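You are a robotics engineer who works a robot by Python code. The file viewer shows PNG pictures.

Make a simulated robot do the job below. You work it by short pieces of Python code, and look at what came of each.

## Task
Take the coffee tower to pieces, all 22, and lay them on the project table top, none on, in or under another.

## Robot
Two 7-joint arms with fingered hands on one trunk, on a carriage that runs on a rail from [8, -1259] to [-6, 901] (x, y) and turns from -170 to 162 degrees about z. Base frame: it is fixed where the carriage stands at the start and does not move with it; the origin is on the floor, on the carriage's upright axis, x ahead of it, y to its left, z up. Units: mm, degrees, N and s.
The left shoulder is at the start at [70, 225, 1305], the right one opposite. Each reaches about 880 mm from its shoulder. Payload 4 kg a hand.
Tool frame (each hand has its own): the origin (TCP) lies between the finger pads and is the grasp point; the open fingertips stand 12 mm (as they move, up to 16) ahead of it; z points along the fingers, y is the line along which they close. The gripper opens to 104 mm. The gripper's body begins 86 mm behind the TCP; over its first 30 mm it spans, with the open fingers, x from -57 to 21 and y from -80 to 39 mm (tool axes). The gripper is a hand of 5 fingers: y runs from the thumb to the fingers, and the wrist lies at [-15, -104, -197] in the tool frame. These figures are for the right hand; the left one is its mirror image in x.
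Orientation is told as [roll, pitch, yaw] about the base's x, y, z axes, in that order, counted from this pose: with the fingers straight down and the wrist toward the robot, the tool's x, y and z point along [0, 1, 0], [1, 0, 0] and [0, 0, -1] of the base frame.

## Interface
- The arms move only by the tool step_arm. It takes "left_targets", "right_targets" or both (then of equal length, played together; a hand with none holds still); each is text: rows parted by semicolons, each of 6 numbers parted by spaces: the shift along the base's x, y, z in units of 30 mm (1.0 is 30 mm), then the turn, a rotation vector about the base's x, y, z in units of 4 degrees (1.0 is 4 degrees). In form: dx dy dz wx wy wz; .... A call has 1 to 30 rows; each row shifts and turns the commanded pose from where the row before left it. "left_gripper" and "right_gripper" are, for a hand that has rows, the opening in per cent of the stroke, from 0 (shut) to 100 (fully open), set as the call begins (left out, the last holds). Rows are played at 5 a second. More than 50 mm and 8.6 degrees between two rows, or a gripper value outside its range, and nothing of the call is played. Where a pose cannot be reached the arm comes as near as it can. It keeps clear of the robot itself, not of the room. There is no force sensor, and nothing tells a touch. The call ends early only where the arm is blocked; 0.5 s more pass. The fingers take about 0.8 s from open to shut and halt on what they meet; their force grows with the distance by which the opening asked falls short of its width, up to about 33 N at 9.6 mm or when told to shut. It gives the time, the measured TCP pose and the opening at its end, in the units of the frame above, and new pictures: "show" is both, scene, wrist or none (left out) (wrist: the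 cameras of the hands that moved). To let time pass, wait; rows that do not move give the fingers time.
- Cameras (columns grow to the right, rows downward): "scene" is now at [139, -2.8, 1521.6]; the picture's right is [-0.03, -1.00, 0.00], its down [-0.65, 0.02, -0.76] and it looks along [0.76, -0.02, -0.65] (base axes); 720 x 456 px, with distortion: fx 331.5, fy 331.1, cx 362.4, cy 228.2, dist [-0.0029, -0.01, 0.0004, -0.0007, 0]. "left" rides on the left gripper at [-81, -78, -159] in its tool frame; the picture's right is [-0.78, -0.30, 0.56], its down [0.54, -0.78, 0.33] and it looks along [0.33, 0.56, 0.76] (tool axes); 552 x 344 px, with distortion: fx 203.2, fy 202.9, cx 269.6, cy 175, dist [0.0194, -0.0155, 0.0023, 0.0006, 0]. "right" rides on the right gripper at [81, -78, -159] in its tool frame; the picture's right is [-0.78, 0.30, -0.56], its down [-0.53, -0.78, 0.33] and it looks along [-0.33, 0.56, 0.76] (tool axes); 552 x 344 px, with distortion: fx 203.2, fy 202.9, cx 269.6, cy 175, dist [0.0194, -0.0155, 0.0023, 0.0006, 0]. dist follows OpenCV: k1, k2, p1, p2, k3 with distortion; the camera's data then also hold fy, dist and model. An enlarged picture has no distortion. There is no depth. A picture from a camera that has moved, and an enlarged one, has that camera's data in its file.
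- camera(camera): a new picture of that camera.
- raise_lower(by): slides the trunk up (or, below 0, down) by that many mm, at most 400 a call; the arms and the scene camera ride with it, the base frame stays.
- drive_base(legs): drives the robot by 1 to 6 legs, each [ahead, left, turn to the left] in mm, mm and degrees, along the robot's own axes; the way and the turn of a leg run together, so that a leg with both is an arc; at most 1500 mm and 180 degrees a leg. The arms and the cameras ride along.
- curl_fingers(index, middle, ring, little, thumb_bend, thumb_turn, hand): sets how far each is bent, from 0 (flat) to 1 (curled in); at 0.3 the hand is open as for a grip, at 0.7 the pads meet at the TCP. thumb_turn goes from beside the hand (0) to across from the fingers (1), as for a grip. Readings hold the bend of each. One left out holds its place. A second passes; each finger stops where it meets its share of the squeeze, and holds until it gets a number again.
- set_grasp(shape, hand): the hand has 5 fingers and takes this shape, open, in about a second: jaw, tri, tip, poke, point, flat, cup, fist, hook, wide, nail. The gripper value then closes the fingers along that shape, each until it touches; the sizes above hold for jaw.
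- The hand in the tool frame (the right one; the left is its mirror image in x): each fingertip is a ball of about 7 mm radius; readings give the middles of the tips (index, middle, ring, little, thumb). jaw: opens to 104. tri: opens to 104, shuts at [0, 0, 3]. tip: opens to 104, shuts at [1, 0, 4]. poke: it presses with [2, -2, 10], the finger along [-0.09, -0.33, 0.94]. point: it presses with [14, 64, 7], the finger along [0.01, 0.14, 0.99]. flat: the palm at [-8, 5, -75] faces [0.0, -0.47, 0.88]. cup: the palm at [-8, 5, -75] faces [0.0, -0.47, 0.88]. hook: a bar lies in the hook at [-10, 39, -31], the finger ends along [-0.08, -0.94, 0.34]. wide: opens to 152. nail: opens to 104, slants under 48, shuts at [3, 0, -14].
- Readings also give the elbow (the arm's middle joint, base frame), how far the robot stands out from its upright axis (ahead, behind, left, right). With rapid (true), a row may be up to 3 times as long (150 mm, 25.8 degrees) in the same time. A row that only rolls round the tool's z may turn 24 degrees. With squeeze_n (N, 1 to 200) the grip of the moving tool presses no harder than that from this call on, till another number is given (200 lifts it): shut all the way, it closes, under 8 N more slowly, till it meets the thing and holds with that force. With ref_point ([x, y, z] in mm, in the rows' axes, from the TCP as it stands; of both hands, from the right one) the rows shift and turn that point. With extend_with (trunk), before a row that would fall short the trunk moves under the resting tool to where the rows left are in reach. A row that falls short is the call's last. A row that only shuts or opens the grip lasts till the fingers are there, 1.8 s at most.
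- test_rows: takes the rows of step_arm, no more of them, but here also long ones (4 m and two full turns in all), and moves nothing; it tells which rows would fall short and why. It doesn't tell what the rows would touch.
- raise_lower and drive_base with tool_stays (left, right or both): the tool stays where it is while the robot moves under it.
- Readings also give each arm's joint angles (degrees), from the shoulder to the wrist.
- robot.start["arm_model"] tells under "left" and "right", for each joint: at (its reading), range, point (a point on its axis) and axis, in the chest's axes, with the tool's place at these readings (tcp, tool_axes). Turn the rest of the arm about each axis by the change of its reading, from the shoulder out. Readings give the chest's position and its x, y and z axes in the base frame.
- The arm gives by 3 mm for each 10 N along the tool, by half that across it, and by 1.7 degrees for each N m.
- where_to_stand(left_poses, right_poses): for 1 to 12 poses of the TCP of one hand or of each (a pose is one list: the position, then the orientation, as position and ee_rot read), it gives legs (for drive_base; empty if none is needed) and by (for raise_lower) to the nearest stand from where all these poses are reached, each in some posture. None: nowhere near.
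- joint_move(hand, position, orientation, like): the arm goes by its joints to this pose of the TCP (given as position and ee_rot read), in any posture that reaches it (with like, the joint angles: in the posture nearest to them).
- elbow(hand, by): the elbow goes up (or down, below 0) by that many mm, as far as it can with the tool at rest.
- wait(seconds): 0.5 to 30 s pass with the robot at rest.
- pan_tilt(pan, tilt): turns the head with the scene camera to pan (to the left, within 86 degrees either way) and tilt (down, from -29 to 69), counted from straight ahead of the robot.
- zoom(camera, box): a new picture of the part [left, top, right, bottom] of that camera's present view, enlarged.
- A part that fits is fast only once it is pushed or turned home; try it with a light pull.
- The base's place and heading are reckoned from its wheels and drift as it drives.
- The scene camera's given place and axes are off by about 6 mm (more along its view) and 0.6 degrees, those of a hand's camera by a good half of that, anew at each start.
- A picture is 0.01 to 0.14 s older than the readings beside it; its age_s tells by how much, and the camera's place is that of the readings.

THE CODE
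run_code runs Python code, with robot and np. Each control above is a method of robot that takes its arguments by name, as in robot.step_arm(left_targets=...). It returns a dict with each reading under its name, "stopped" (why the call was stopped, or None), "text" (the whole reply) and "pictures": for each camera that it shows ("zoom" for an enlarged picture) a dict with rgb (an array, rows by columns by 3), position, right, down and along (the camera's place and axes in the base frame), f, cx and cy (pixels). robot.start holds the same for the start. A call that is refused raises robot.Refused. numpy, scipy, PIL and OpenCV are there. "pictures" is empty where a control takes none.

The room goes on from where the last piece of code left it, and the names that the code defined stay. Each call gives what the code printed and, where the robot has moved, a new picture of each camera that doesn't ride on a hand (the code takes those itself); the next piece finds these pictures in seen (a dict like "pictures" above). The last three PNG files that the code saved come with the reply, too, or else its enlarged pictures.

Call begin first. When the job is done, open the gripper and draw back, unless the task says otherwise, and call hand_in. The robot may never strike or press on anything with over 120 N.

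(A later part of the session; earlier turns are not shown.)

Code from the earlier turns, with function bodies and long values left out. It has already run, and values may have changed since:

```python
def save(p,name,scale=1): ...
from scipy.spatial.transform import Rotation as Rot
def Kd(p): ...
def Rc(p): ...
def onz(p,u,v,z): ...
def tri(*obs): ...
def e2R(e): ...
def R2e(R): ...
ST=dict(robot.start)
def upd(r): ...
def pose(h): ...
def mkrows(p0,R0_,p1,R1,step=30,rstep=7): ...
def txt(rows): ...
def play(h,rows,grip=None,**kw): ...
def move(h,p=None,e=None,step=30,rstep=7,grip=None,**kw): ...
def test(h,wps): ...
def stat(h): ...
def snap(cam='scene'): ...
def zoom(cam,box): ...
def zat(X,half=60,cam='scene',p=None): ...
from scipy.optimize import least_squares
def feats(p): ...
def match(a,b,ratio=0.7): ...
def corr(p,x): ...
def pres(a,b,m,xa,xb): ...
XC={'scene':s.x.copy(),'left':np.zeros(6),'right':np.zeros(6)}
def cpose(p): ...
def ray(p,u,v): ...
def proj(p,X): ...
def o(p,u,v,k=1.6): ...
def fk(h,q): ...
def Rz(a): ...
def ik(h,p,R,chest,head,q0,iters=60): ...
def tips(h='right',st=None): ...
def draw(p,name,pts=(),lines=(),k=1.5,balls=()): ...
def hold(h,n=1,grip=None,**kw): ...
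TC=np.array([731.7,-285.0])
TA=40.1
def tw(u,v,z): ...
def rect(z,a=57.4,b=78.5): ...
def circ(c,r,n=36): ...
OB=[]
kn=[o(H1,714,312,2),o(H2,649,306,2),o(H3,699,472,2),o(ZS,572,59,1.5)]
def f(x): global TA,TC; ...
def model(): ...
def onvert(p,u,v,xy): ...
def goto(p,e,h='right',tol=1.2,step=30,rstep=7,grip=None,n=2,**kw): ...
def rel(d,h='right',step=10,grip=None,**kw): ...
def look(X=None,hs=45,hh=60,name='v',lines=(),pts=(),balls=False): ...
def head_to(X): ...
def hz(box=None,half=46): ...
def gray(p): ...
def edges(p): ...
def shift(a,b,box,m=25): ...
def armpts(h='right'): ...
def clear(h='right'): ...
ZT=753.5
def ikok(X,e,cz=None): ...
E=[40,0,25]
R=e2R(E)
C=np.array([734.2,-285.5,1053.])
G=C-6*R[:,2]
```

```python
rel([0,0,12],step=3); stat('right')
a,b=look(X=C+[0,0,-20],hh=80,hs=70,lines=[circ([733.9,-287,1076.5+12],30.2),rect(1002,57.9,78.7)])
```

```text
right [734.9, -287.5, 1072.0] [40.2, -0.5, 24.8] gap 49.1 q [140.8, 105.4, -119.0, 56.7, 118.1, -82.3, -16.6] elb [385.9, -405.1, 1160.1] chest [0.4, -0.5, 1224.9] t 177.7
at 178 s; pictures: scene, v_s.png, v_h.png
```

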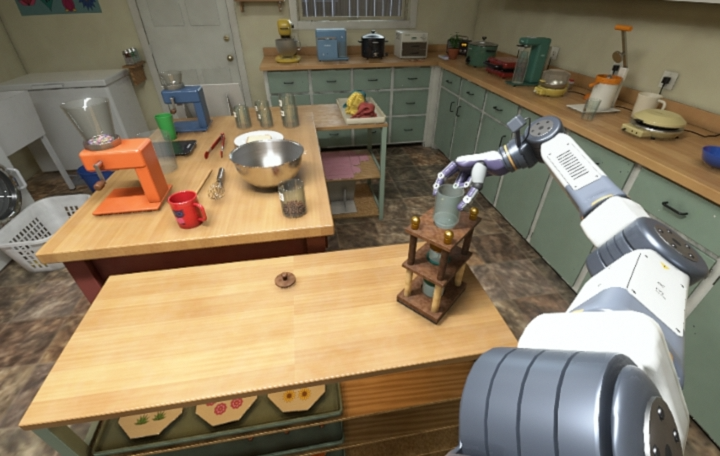

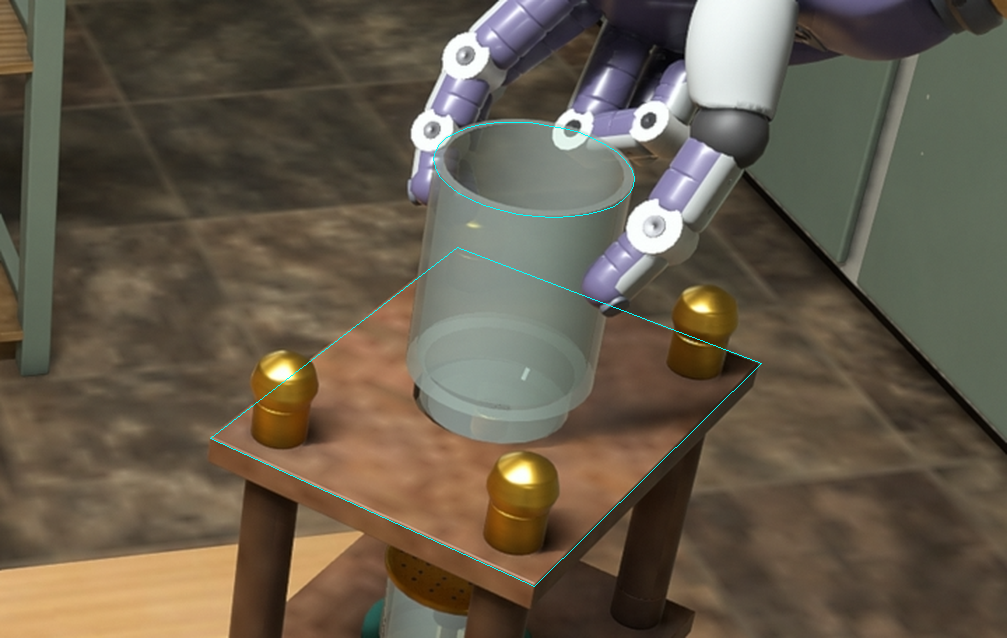

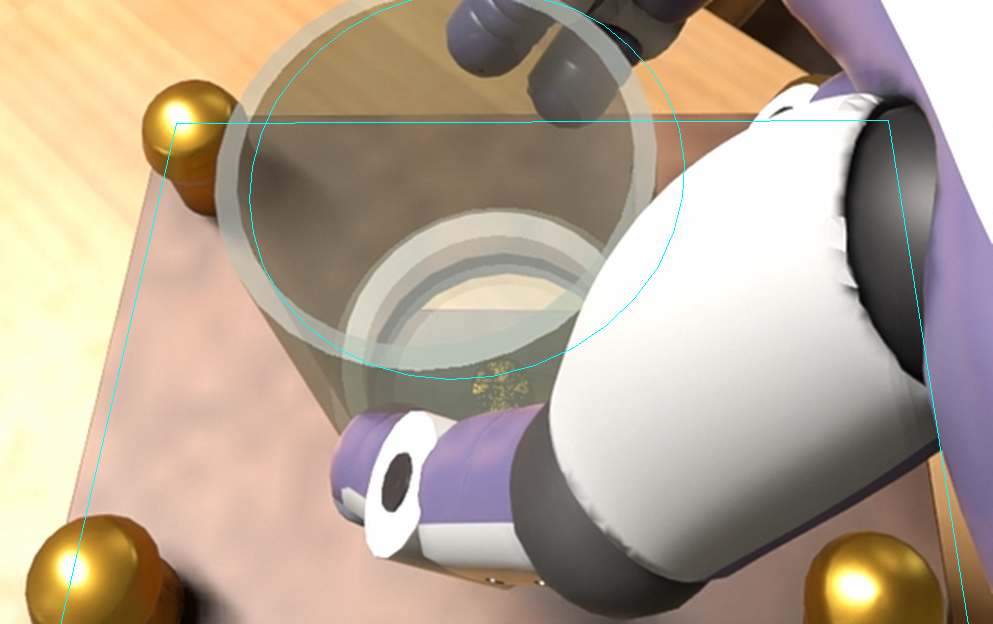

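```python
HT1=b
rel([0,0,25],step=5); rel([0,0,55],step=12); stat('right')
z1=zat(pose('right')[0]+[0,0,-50],half=70); save(z1,'a.png',1.4)
print(test('right',[([700,60,1130],[40,0,30]),([690,80,900],[20,0,35]),([690,80,860],[-50,0,40]),([690,80,785],[-50,0,40])]))
upd(robot.pan_tilt(pan=-40,tilt=42))
move('right',[700,60,1130],[40,0,30],step=20); stat('right'); print(clear())
move('right',[690,80,930],[35,0,35],step=20); stat('right'); print(clear())
z2=zat(pose('right')[0]+[0,0,-30],half=70); save(z2,'b.png',1.4)
```

```text
right [735.8, -289.5, 1151.6] [40.1, -0.3, 24.8] gap 48.3 q [139.1, 100.4, -106.9, 54.8, 113.7, -90.1, -10.0] elb [403.1, -397.1, 1188.9] chest [0.3, -0.5, 1224.9] t 180.4
every row is in reach
right fingertips at the last pose, as now bent (base frame): [[712.0, 101.0, 775.0], [719.0, 93.0, 788.0], [665.0, 105.0, 846.0], [666.0, 100.0, 857.0], [663.0, 55.0, 782.0]]
right [700.7, 60.7, 1130.3] [39.7, 0.3, 30.2] gap 49.0 q [126.1, 82.4, -121.9, 93.2, 117.1, -45.8, 25.4] elb [461.5, -341.5, 1253.6] chest [-0.2, 0.1, 1222.6] t 185.6
(197, 469)
right [688.9, 81.7, 927.4] [35.1, -0.3, 34.8] gap 49.0 q [94.0, 75.3, -120.0, 89.6, 132.0, -20.5, -1.3] elb [487.4, -304.4, 1217.8] chest [-0.2, -0.1, 1222.6] t 188.3
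(108, 326)
at 188 s; pictures: scene, a.png, b.png
```

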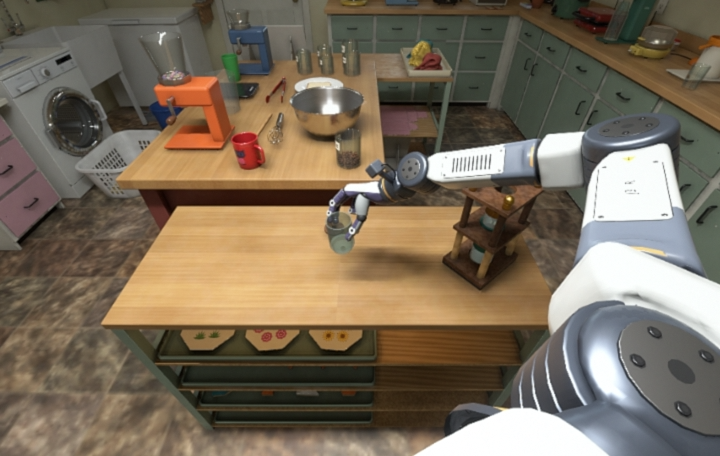

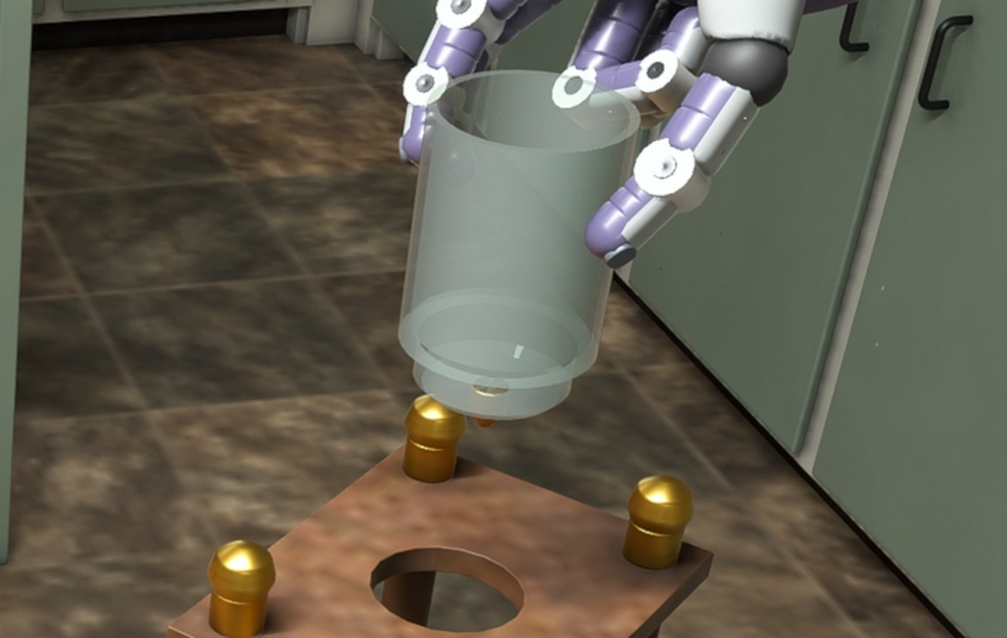

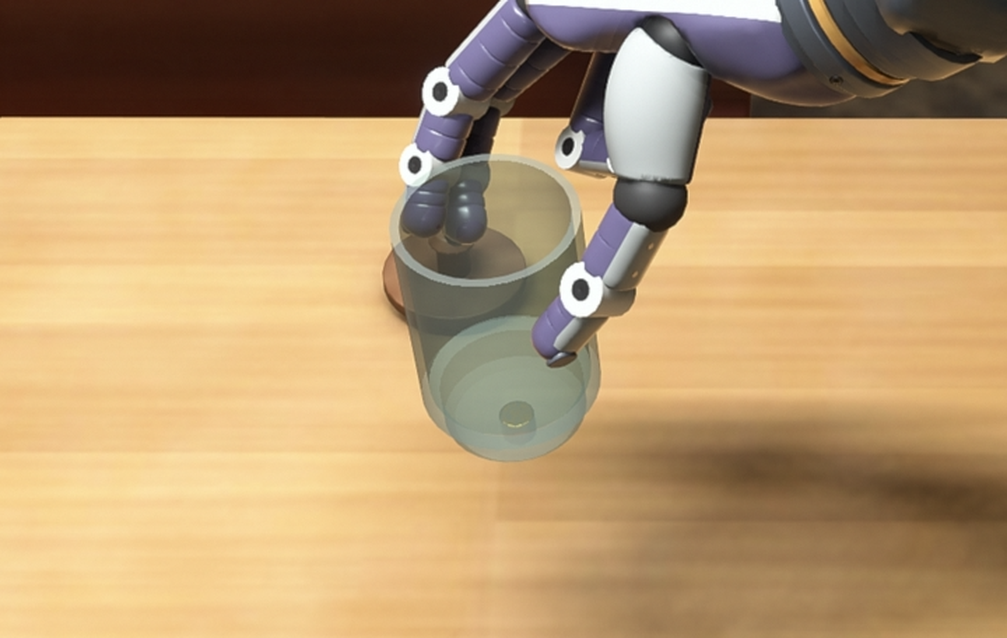

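```python
TOWER_TOP=1033
print(test('right',[([660,200,880],[-50,0,45]),([660,200,785],[-50,0,45])]))
move('right',[660,200,880],[-50,0,45],step=20,rstep=5); stat('right'); print(clear())
goto([660,200,825],[-50,0,45],step=12); stat('right')
a,b=look(hs=70,hh=90)
```

```text
every row is in reach
right fingertips at the last pose, as now bent (base frame): [[679.0, 222.0, 777.0], [687.0, 213.0, 791.0], [633.0, 220.0, 848.0], [635.0, 216.0, 860.0], [635.0, 171.0, 784.0]]
right [660.3, 199.5, 882.4] [-50.2, 0.1, 44.9] gap 48.6 q [87.5, 28.0, -123.1, 89.2, 30.8, -83.3, 62.7] elb [527.4, -33.7, 1203.3] chest [-0.4, 0.5, 1226.4] t 192.4
(298, 268)
right [660.3, 200.3, 825.4] [-49.7, -0.1, 45.3] gap 48.6 q [80.3, 25.5, -123.4, 82.6, 26.4, -79.9, 65.9] elb [518.9, -25.1, 1162.2] chest [-0.3, 0.6, 1226.3] t 194.2
at 194 s; pictures: scene, v_s.png, v_h.png
```

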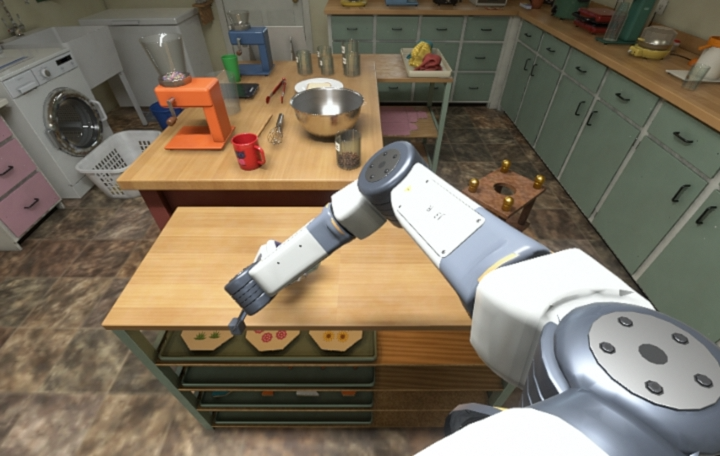

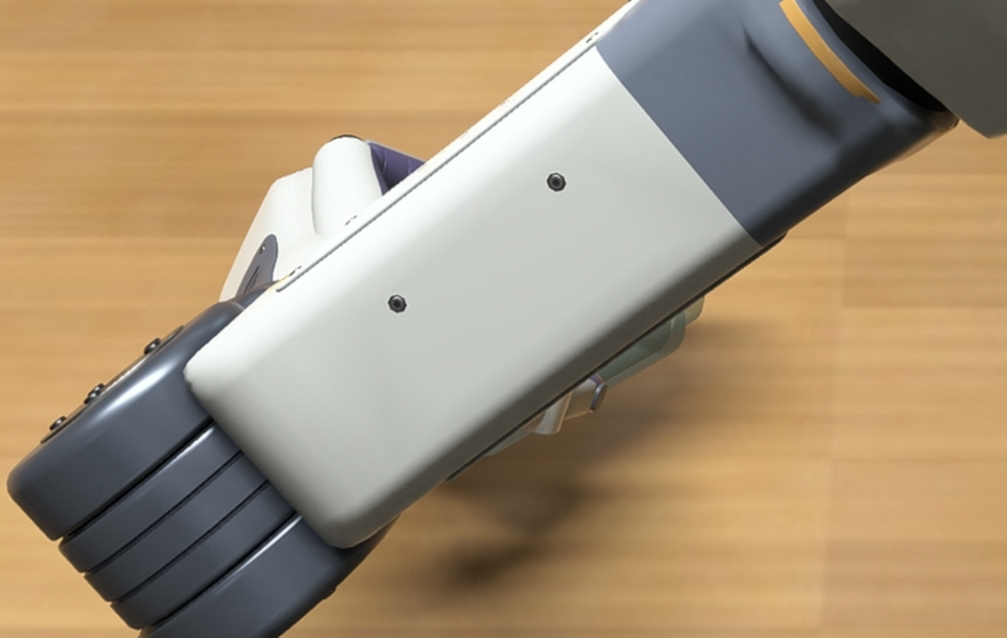

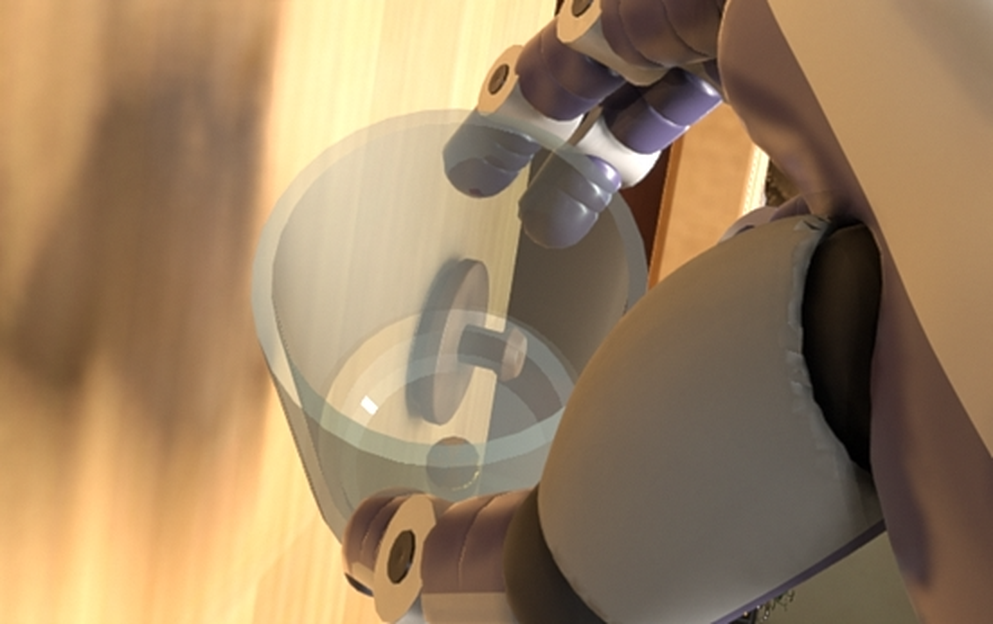

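```python
def circ3(c,ax,r,n=48):
    ax=np.array(ax,float)/np.linalg.norm(ax); e1=np.cross(ax,[0.3,0.5,0.81]);e1/=np.linalg.norm(e1);e2=np.cross(ax,e1)
    return np.array([np.array(c)+r*(np.cos(t)*e1+np.sin(t)*e2) for t in np.linspace(0,2*np.pi,n+1)])
def curvedist(p,curve,uvs):
    P=proj(p,curve);A=P[:-1];B=P[1:];out=[]
    for q in uvs:
        t=np.clip(np.sum((q-A)*(B-A),1)/np.sum((B-A)**2,1),0,1); out.append(np.linalg.norm(A+t[:,None]*(B-A)-q,axis=1).min())
    return np.array(out)
def px(L,k): return (np.array(L,float)+0.5)/k-0.5
def fit_tank(p,rim,noz,k,c0,ax0,L=87):
    rim=px(rim,k);noz=px([noz],k)[0]
    def f(x):
        ax=Rot.from_rotvec(x[3:]).apply(ax0)
        return np.r_[curvedist(p,circ3(x[:3],ax,30.2,120),rim),proj(p,x[:3]-L*ax)[0]-noz,x[3:]@ax0]
    s=least_squares(f,np.r_[c0,0,0,0],x_scale=[1,1,1,.01,.01,.01]); return s.x[:3],Rot.from_rotvec(s.x[3:]).apply(ax0),np.abs(s.fun).max()
P,R=pose('right')
ax0=R@(e2R([40,0,25]).T@[0,0,1])
print(fit_tank(b,[(252,280),(270,218),(320,159),(390,119),(460,109),(560,143),(628,210),(648,275),(262,345),(330,430),(400,462)],(452,461),1.8,P+20*ax0,ax0),ax0.round(2).tolist())
c,ax,_=fit_tank(b,[(252,280),(270,218),(320,159),(390,119),(460,109),(560,143),(628,210),(648,275),(262,345),(330,430),(400,462)],(452,461),1.8,P+20*ax0,ax0)
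print(ax.round(3).tolist(),c-P)
draw(b,'a.png',lines=[circ3(c,ax,30.2),circ3(c-76.5*ax,ax,30.2),circ3(c-87*ax,ax,6)],k=1.8)
```

```text
(array([643.5, 211.5, 821.4]), array([-0.7,  0.7,  0.1]), np.float64(1.4917341478037145)) [-0.71, 0.7, 0.01]
[-0.691, 0.713, 0.12] [-16.8  11.2  -4. ]
at 194 s; pictures: a.png
```

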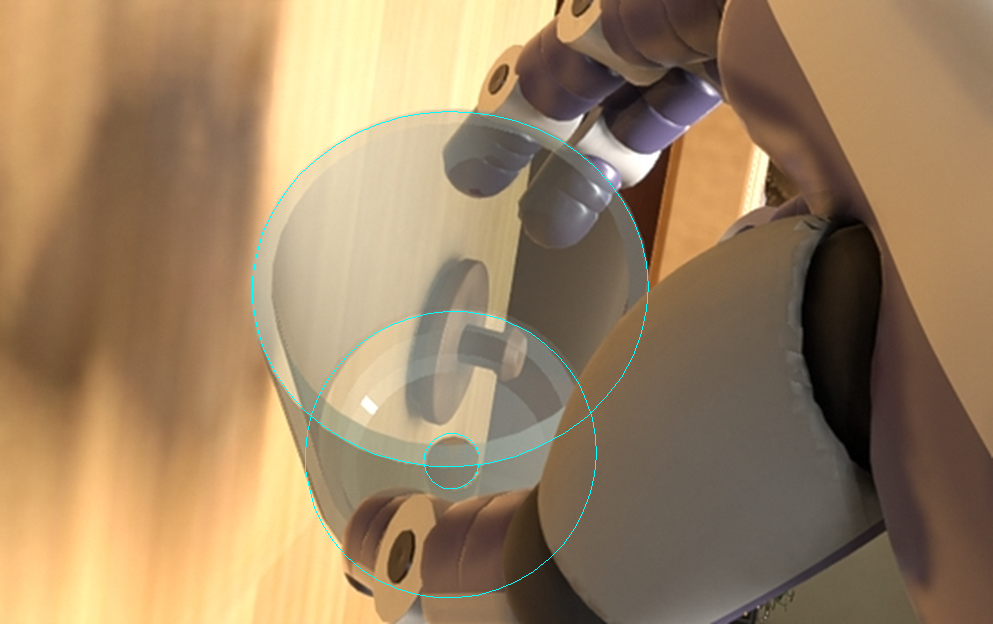

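```python
goto([660,200,800],[-54,0,45],step=8); stat('right')
move('right',[660,200,790.5],[-54,0,45],step=2.5); hold('right'); stat('right')
b=zat(pose('right')[0],half=90,cam='right')
P,R=pose('right'); ax1=np.array([-0.707,0.707,0]); c1=np.r_[(P+[-16.8,11.2,0])[:2],ZT+30.2]
draw(b,'a.png',lines=[circ3(c1,ax1,30.2),circ3(c1-76.5*ax1,ax1,30.2),circ3(c1-87*ax1,ax1,6)],k=1.8)
```

```text
right [659.1, 199.1, 800.1] [-54.2, 0.3, 45.2] gap 48.7 q [76.3, 21.8, -124.4, 76.7, 24.4, -81.3, 65.3] elb [506.5, -7.8, 1139.7] chest [1.1, 0.1, 1225.2] t 196.8
right [661.7, 201.5, 793.0] [-54.0, -0.5, 45.1] gap 48.4 q [75.2, 21.3, -124.2, 75.1, 23.4, -80.7, 66.0] elb [506.2, -5.5, 1130.6] chest [-1.1, -0.7, 1224.6] t 198.4
at 198 s; pictures: scene, a.png
```

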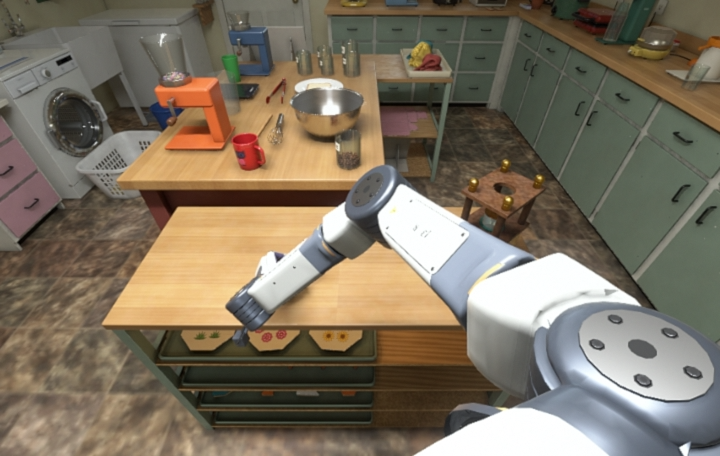

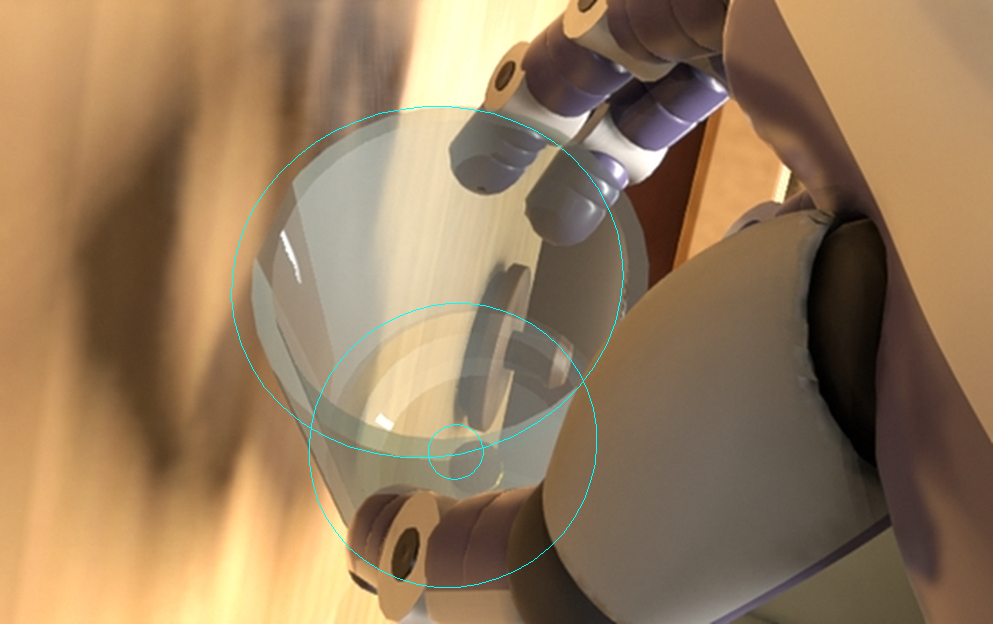

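```python
ZT=756.5
rel([0,0,2]); stat('right')
hold('right',2,grip=62); hold('right',2,grip=72); 
b1=zat(pose('right')[0],half=90,cam='right'); save(b1,'a.png',1.6)
upd(robot.wait(seconds=3)); stat('right')
b2=zat(pose('right')[0],half=90,cam='right'); save(b2,'b.png',1.6)
```

```text
right [661.7, 201.5, 793.2] [-54.0, -0.5, 45.2] gap 48.6 q [75.3, 21.4, -124.2, 75.2, 23.4, -80.7, 65.9] elb [506.2, -5.5, 1130.6] chest [-0.9, -0.6, 1224.6] t 198.8
right [660.7, 201.3, 791.8] [-53.9, -0.4, 45.2] gap 73.6 q [75.3, 21.5, -124.2, 75.2, 23.4, -80.5, 66.0] elb [505.4, -9.0, 1131.3] chest [0.7, 0.9, 1225.1] t 204.1
at 204 s; pictures: scene, a.png, b.png
```

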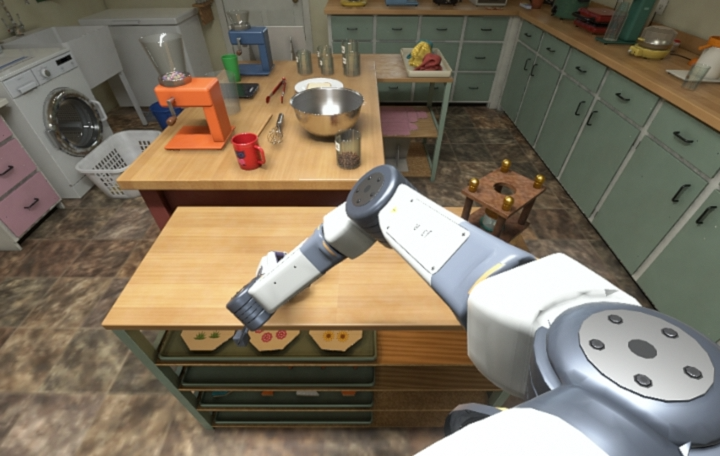

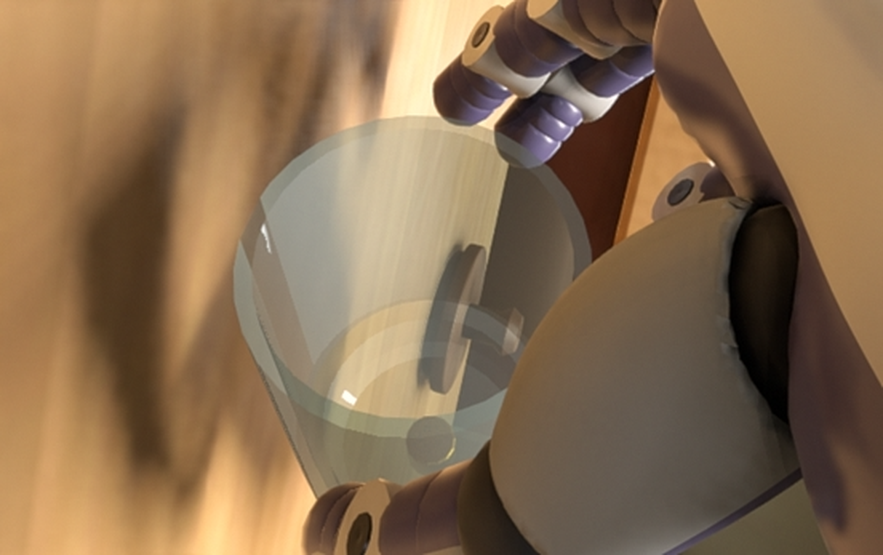

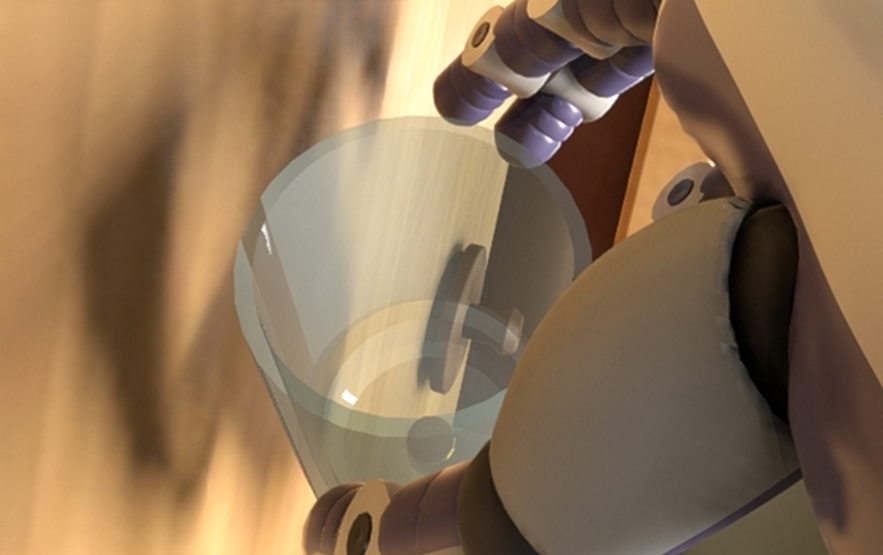

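```python
hold('right',1,grip=95); rel([0,0,70],step=10)
move('right',[690,170,900],[0,0,45],rstep=6); stat('right'); hold('right')
B1=zat([665,190,787],half=80,cam='right'); save(B1,'a.png',1.8)
move('right',[720,30,1000],[0,0,30]); hold('right'); stat('right'); print(clear())
B2=zat([665,190,787],half=60); save(B2,'b.png',1.4)
B3=zat([665,190,787],half=60,cam='right'); save(B3,'c.png',1.8)
```

```text
right [690.6, 168.9, 900.6] [-0.1, 0.0, 44.9] gap 93.8 q [89.0, 56.3, -109.9, 90.6, 60.8, -39.7, 47.5] elb [533.2, -198.5, 1214.4] chest [-1.1, -0.7, 1222.8] t 213.4
right [719.8, 31.1, 998.6] [0.3, -0.1, 30.2] gap 93.8 q [97.3, 77.7, -104.1, 102.0, 65.3, -53.6, 44.3] elb [482.6, -312.3, 1235.6] chest [0.9, -0.0, 1227.9] t 215.8
(215, 438)
at 216 s; pictures: scene, a.png, b.png, c.png
```

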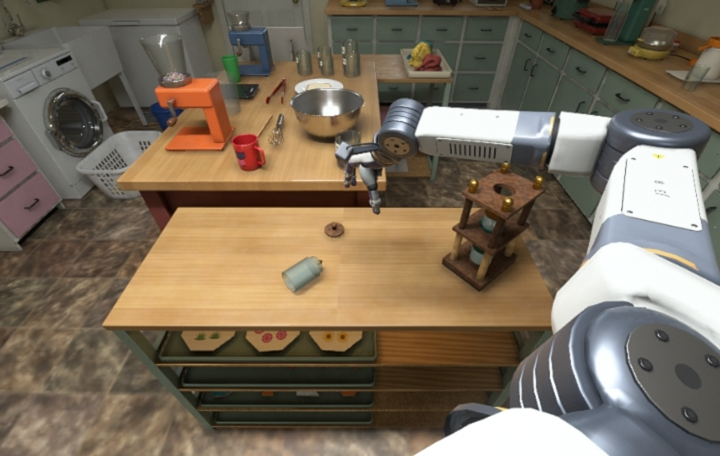

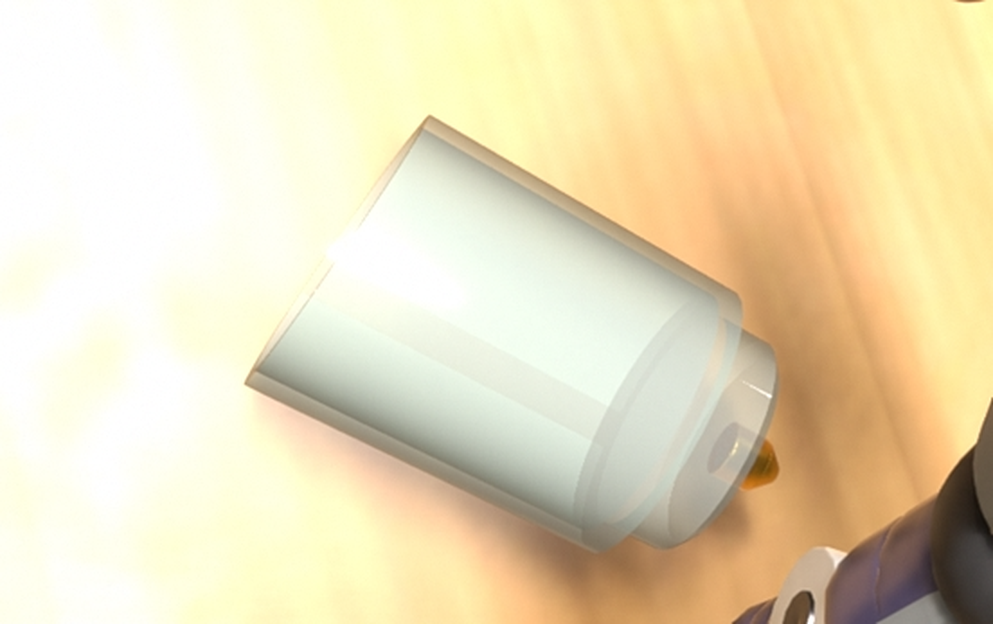

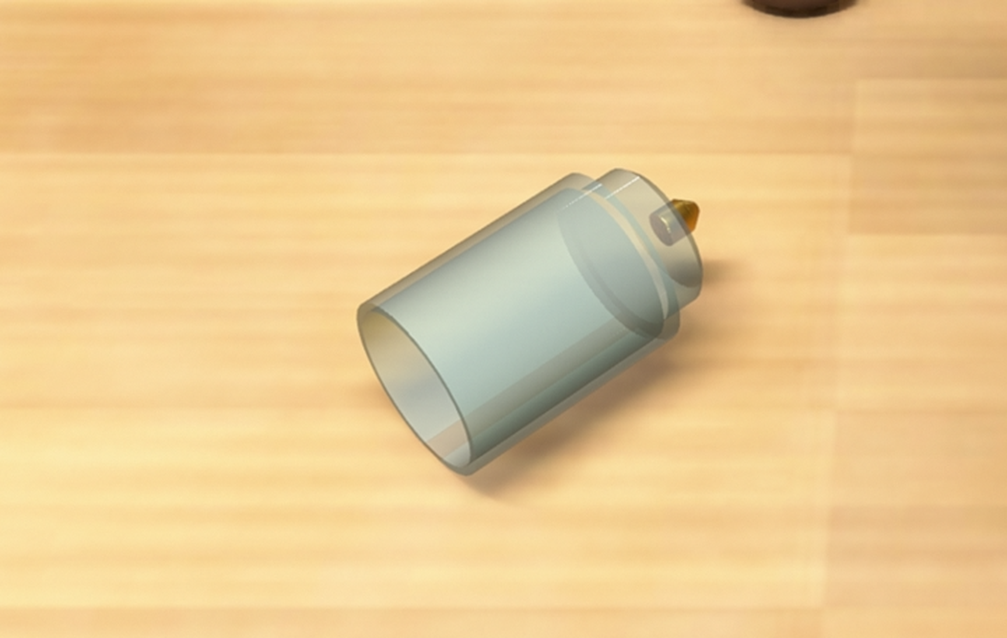

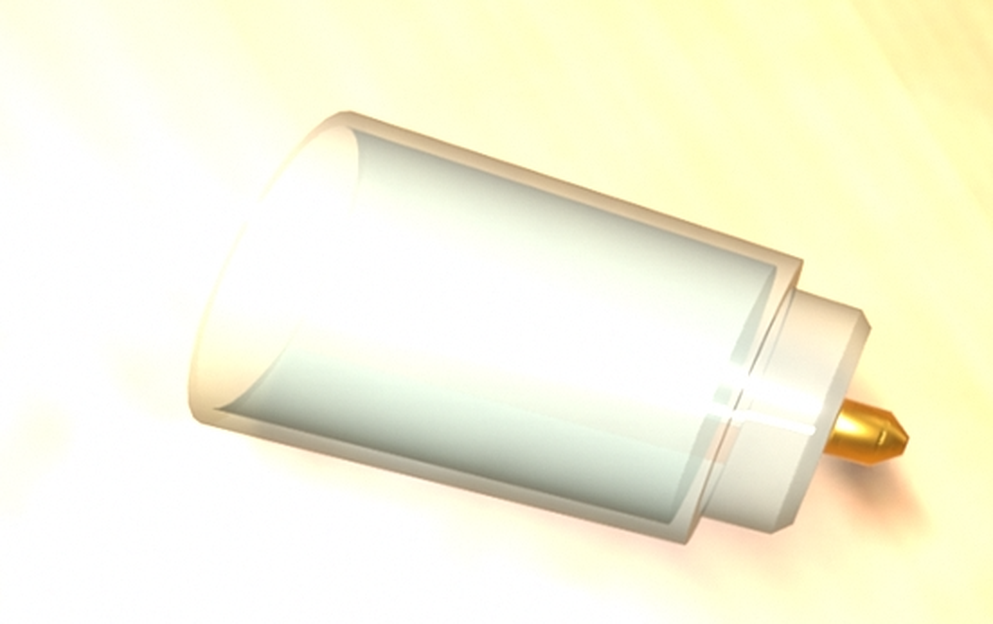

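```python
XS0=XC['scene'].copy()
rim_obs=[(b2,1.6,[(234,272),(248,218),(290,165),(340,128),(410,116),(500,136),(560,181),(591,255),(242,325),(290,392),(370,433)]),
         (B1,1.8,[(430,116),(245,383)]),(B3,1.8,[(350,111),(188,395),(205,421),(320,125)]),
         (B2,1.4,[(357,320),(372,303),(470,440),(463,474),(420,446),(378,383)])]
tip_obs=[(B1,1.8,(778,470)),(B3,1.8,(908,440)),(B2,1.4,(699,212))]
edge_obs=[(HT1,1.8,[(258,114),(780,113),(152,170),(68,520)])]
def f(x):
    global TC,TA
    XC['right']=x[:6];TC=x[9:11];TA=x[11];dz=x[12];XC['scene']=XS0+x[17:23]
    cs=[c for L in [rect(1004+dz,*x[13:15]),rect(895.6+dz,*x[13:15]),rect(783+dz,*x[15:17])] for c in L[:4]]
    r=[(proj(p,cs[i])[0]-uv) for p,i,uv in OB]+[proj(p,x[6:9])[0]-[u,v] for p,u,v in kn]
    zt=757.5+dz+x[27]; c=np.array([x[23],x[24],zt+30.2]);ax=np.array([np.cos(np.radians(x[25])),np.sin(np.radians(x[25])),0])
    for p,k,L in rim_obs: r.append(curvedist(p,circ3(c,ax,30.2,120),px(L,k))*0.6)
    for p,k,uv in tip_obs: r.append((proj(p,c-x[26]*ax)[0]-px([uv],k)[0])*0.6)
    for p,k,L in edge_obs: r.append(curvedist(p,np.array(rect(1004+dz,*x[13:15])),px(L,k)))
    return np.r_[np.concatenate(r),x[:3]/0.4,x[3:6]/3.5,(x[8]-1107-dz)/1,dz/5,x[17:20]/0.15,x[20:23]/3,x[27]/1]
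x0=np.r_[np.zeros(6),734,-287,1107,734,-287,39.8,0,57.9,78.7,61.7,82.7,np.zeros(6),643,211,135,106.5,0]
s=least_squares(f,x0,loss='soft_l1',f_scale=1.0); print(s.x.round(2).tolist()); print(f(s.x)); XF=s.x.copy()
```

```text
[-0.06, -0.21, -0.24, 3.81, -1.73, -2.81, 733.44, -286.48, 1109.48, 733.72, -287.19, 39.77, 3.13, 58.06, 78.57, 61.55, 82.44, -0.09, -0.06, -0.16, 0.45, -3.05, -2.46, 640.59, 212.07, 134.01, 105.42, 0.59]
[ 0.6  0.2  1.7 -0.   0.2  0.2  1.8 -0.5  0.3 -0.   1.9 -0.9 -0.1  0.2 -0.4 -0.8 -0.9 -0.  -0.   0.2 -1.  -0.2 -1.1 -0.1  0.2 -0.2 -0.5  0.5  0.1  0.3 -0.
  0.4  0.3  0.2 -0.8 -0.1 -1.1 -0.3 -0.1 -0.   0.6  0.4 -0.5 -0.1  0.3 -0.2  1.2  0.4 -0.6  0.2  2.1  0.7  0.4 -0.2  0.1 -3.4  0.2  0.2  0.2  0.   0.8  1.
  0.4  1.   0.1  0.7  0.1  0.6  0.8  1.1  2.3  0.9  0.7  0.7  2.   0.5  0.5  1.3  1.3  1.   0.4  0.6  1.1 -1.   0.5 -0.9 -2.5  1.3  0.2  0.6  0.4 -0.2 -0.5
 -0.6  1.1 -0.5 -0.8 -0.7  0.6 -0.6 -0.4 -1.1  0.1 -1.  -0.8  0.6]
at 216 s; pictures: none, as the robot has not moved
```

```python
ZT=760.; ZP1=1006.8; ZP2=898.4; ZB=785.8
def model(): return [rect(ZP1,58,78.6),rect(ZP2,58,78.6),rect(ZB,61.6,82.5)]
cr=np.array([640.6,212.1,790.5]);axr=np.array([np.cos(np.radians(134)),np.sin(np.radians(134)),0])
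E=[35,0,44];R=e2R(E);C=cr-63*axr;G=C-5*R[:,2]
print(test('right',[(G+[0,0,100],E),(G,E),(G+[0,0,120],E),([770,270,900],[-55,0,70]),([770,270,825],[-55,0,70])]))
move('right',[690,160,950],[10,0,44],step=25); print(clear())
move('right',G+[0,0,80],E,step=20); stat('right'); print(clear())
goto(G+[0,0,30],E,step=12); stat('right'); print(clear())
a,b=look(X=C,hh=90,lines=[circ3(cr,axr,30.2),circ3(cr-76.5*axr,axr,30.2)],pts=[C])
```

```text
every row is in reach
right fingertips at the last pose, as now bent (base frame): [[788.0, 323.0, 817.0], [797.0, 319.0, 831.0], [738.0, 274.0, 879.0], [739.0, 273.0, 892.0], [752.0, 216.0, 825.0]]
(214, 384)
right [685.9, 164.8, 874.8] [34.8, -0.2, 44.2] gap 93.8 q [63.8, 59.8, -85.9, 73.4, 125.3, -29.3, -7.8] elb [512.6, -230.7, 1145.9] chest [0.6, -0.3, 1229.9] t 218.9
(144, 268)
right [686.7, 165.4, 824.6] [35.1, 0.1, 43.7] gap 93.8 q [58.1, 55.6, -84.0, 66.7, 131.4, -27.9, -16.6] elb [509.3, -212.5, 1120.3] chest [0.5, 0.5, 1227.7] t 220.4
(139, 217)
at 220 s; pictures: scene, v_s.png, v_h.png
```

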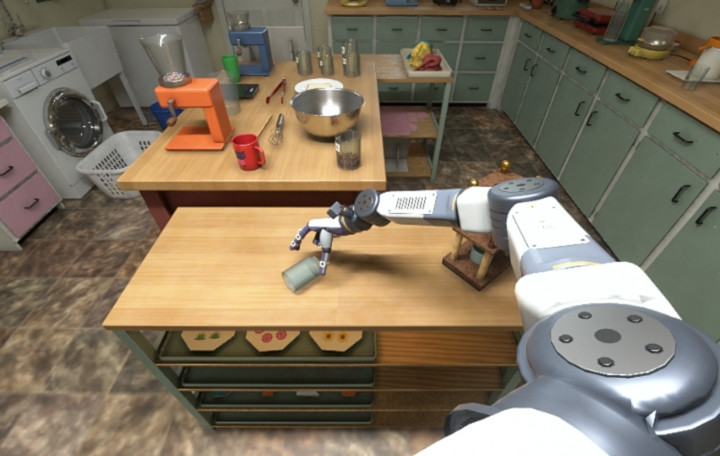

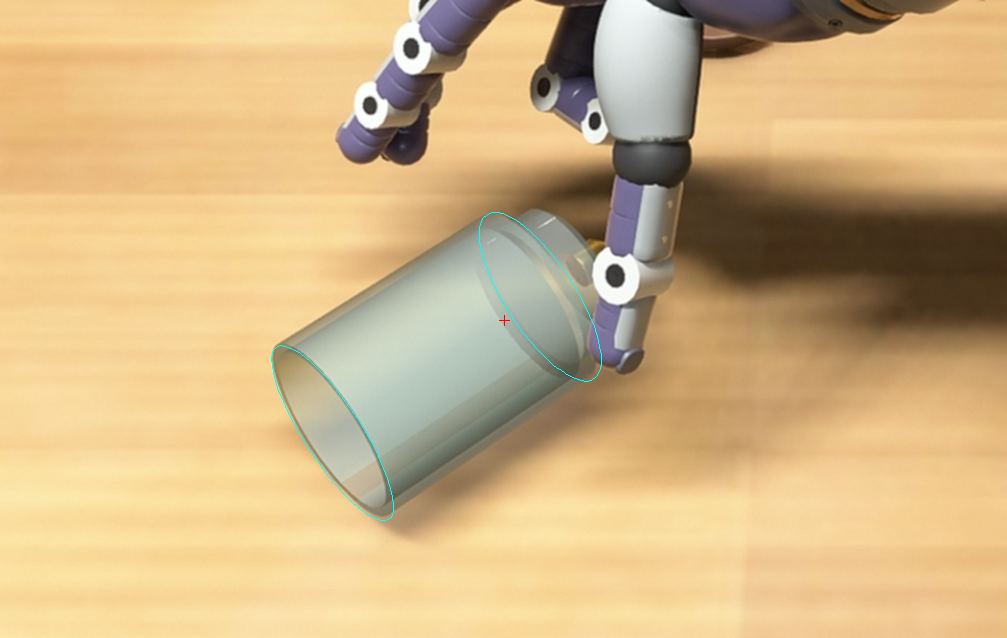

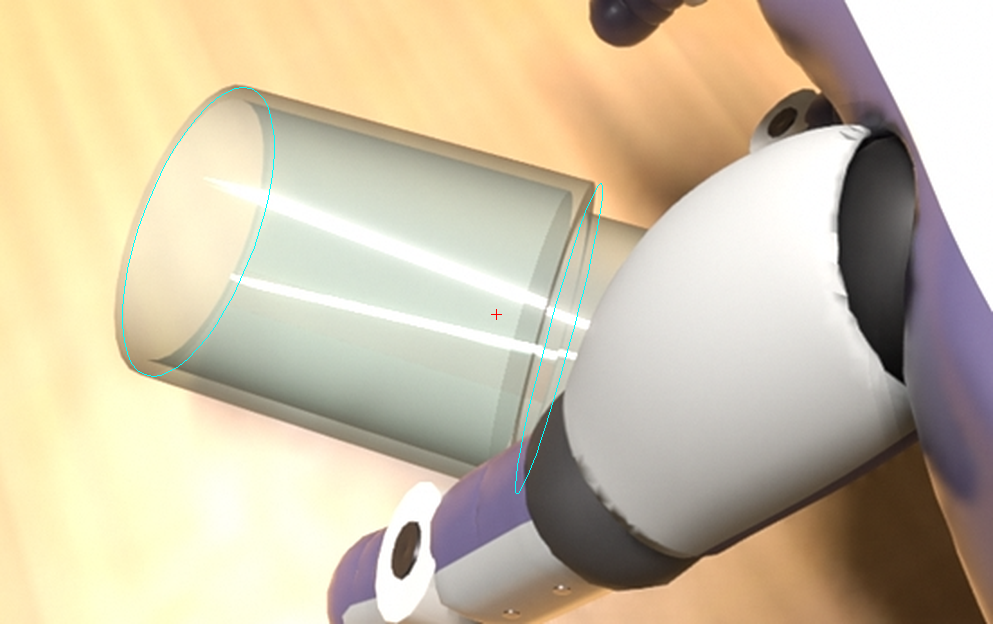

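```python
C=cr-59*axr;G=C-5*R[:,2]
goto(G,E,step=8); stat('right'); print(clear())
hold('right',1,grip=70); hold('right',1,grip=0,squeeze_n=20); hold('right',2); stat('right'); print(ST['right_fingertips'])
Pg,Rg=pose('right'); 
if 45<ST['right_finger_gap']<60:
    rel([0,0,20],step=5); rel([0,0,80],step=15); stat('right'); print(clear())
a,b=look(hh=90)
```

```text
right [682.7, 166.4, 795.5] [34.8, -0.2, 43.7] gap 93.8 q [53.6, 53.0, -80.8, 63.3, 132.6, -27.3, -21.2] elb [504.6, -203.8, 1100.2] chest [0.4, 0.5, 1227.7] t 222.7
(141, 188)
right [682.8, 166.4, 795.6] [34.8, -0.2, 43.7] gap 50.7 q [53.6, 53.0, -80.8, 63.3, 132.6, -27.3, -21.2] elb [505.2, -203.4, 1103.7] chest [0.4, 0.5, 1227.7] t 225.7
[[8.1, 33.1, 4.8], [-8.4, 33.9, 3.4], [-24.9, -6.9, -62.9], [-35.5, -7.0, -67.7], [0.3, -34.4, 3.6]]
right [683.1, 167.6, 893.4] [35.1, 0.3, 44.2] gap 49.7 q [67.6, 61.2, -88.4, 76.1, 123.6, -29.9, -3.5] elb [514.5, -234.3, 1159.8] chest [0.5, 0.5, 1227.6] t 228.5
(150, 287)
at 228 s; pictures: scene, v_s.png, v_h.png
```

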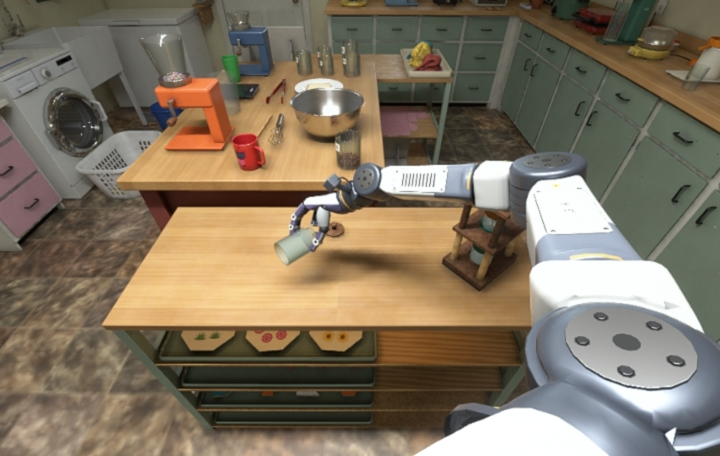

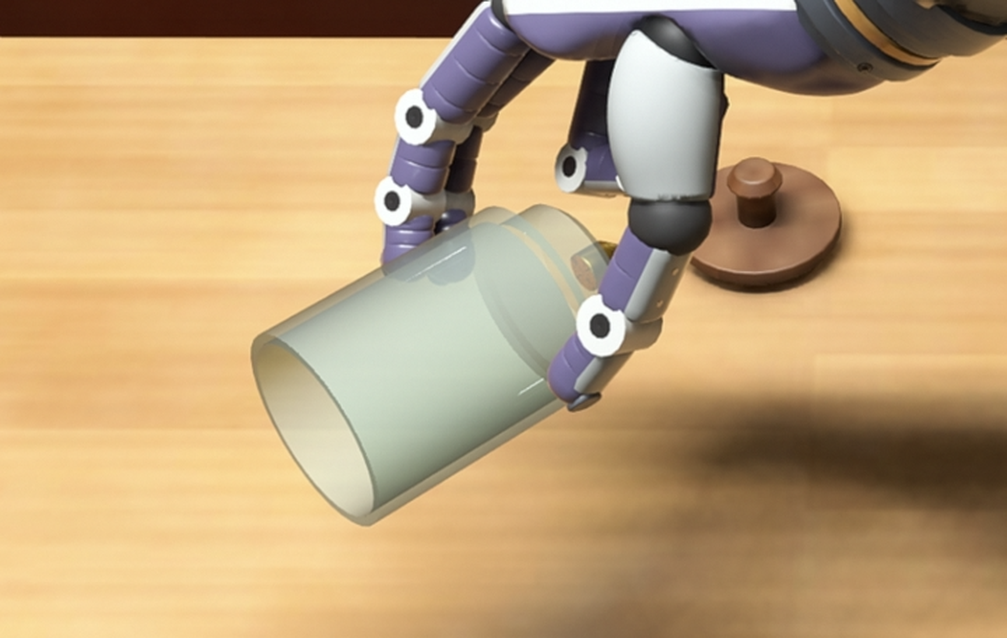

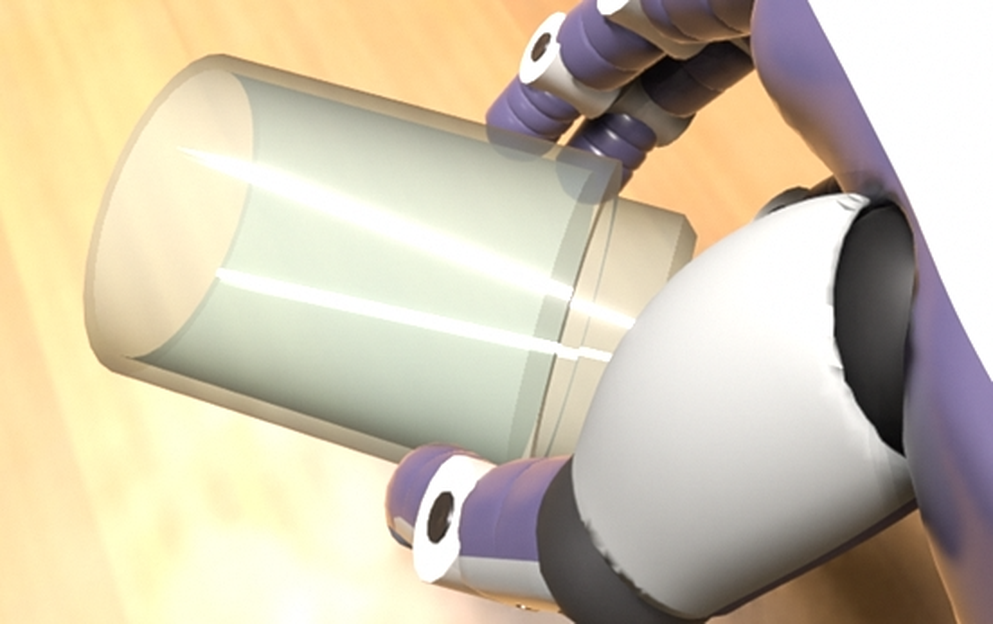

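```python
cr_t=Rg.T@(cr-Pg); ax_t=Rg.T@axr
upd(robot.raise_lower(by=-50,tool_stays='right'))
E=[-55,0,80]
print(test('right',[([800,370,900],E),([800,370,820],E)]))
print(e2R(E)@cr_t,(e2R(E)@ax_t).round(3).tolist())
```

```text
every row is in reach
right fingertips at the last pose, as now bent (base frame): [[803.0, 405.0, 810.0], [813.0, 403.0, 825.0], [759.0, 374.0, 878.0], [762.0, 371.0, 890.0], [796.0, 338.0, 818.0]]
[  5.    0.2 -62.2] [-0.004, -0.005, -1.0]
at 230 s; pictures: scene
```

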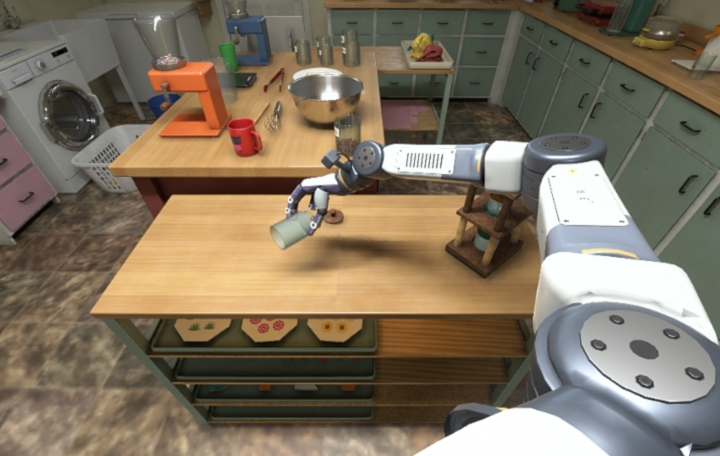

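```python
move('right',[800,370,900],E,step=15,rstep=5); stat('right')
goto([800,370,842],E,step=12); stat('right')
P,R=pose('right'); c=P+R@cr_t; ax=R@ax_t
a,b=look(X=c-40*ax,hh=100,lines=[circ3(c,ax,30.2),circ3(c-76.5*ax,ax,30.2)])
```

```text
right [798.7, 370.5, 895.2] [-55.0, -0.6, 80.2] gap 49.0 q [85.3, 17.5, -115.9, 47.6, 30.3, -32.4, 24.2] elb [504.5, 23.6, 1141.7] chest [-0.3, -0.0, 1176.1] t 234.4
right [800.5, 370.7, 842.7] [-54.9, -0.1, 79.7] gap 48.7 q [78.5, 12.9, -116.5, 37.4, 26.0, -27.9, 28.3] elb [486.4, 44.2, 1104.7] chest [0.8, 0.2, 1180.2] t 237.0
at 237 s; pictures: scene, v_s.png, v_h.png
```

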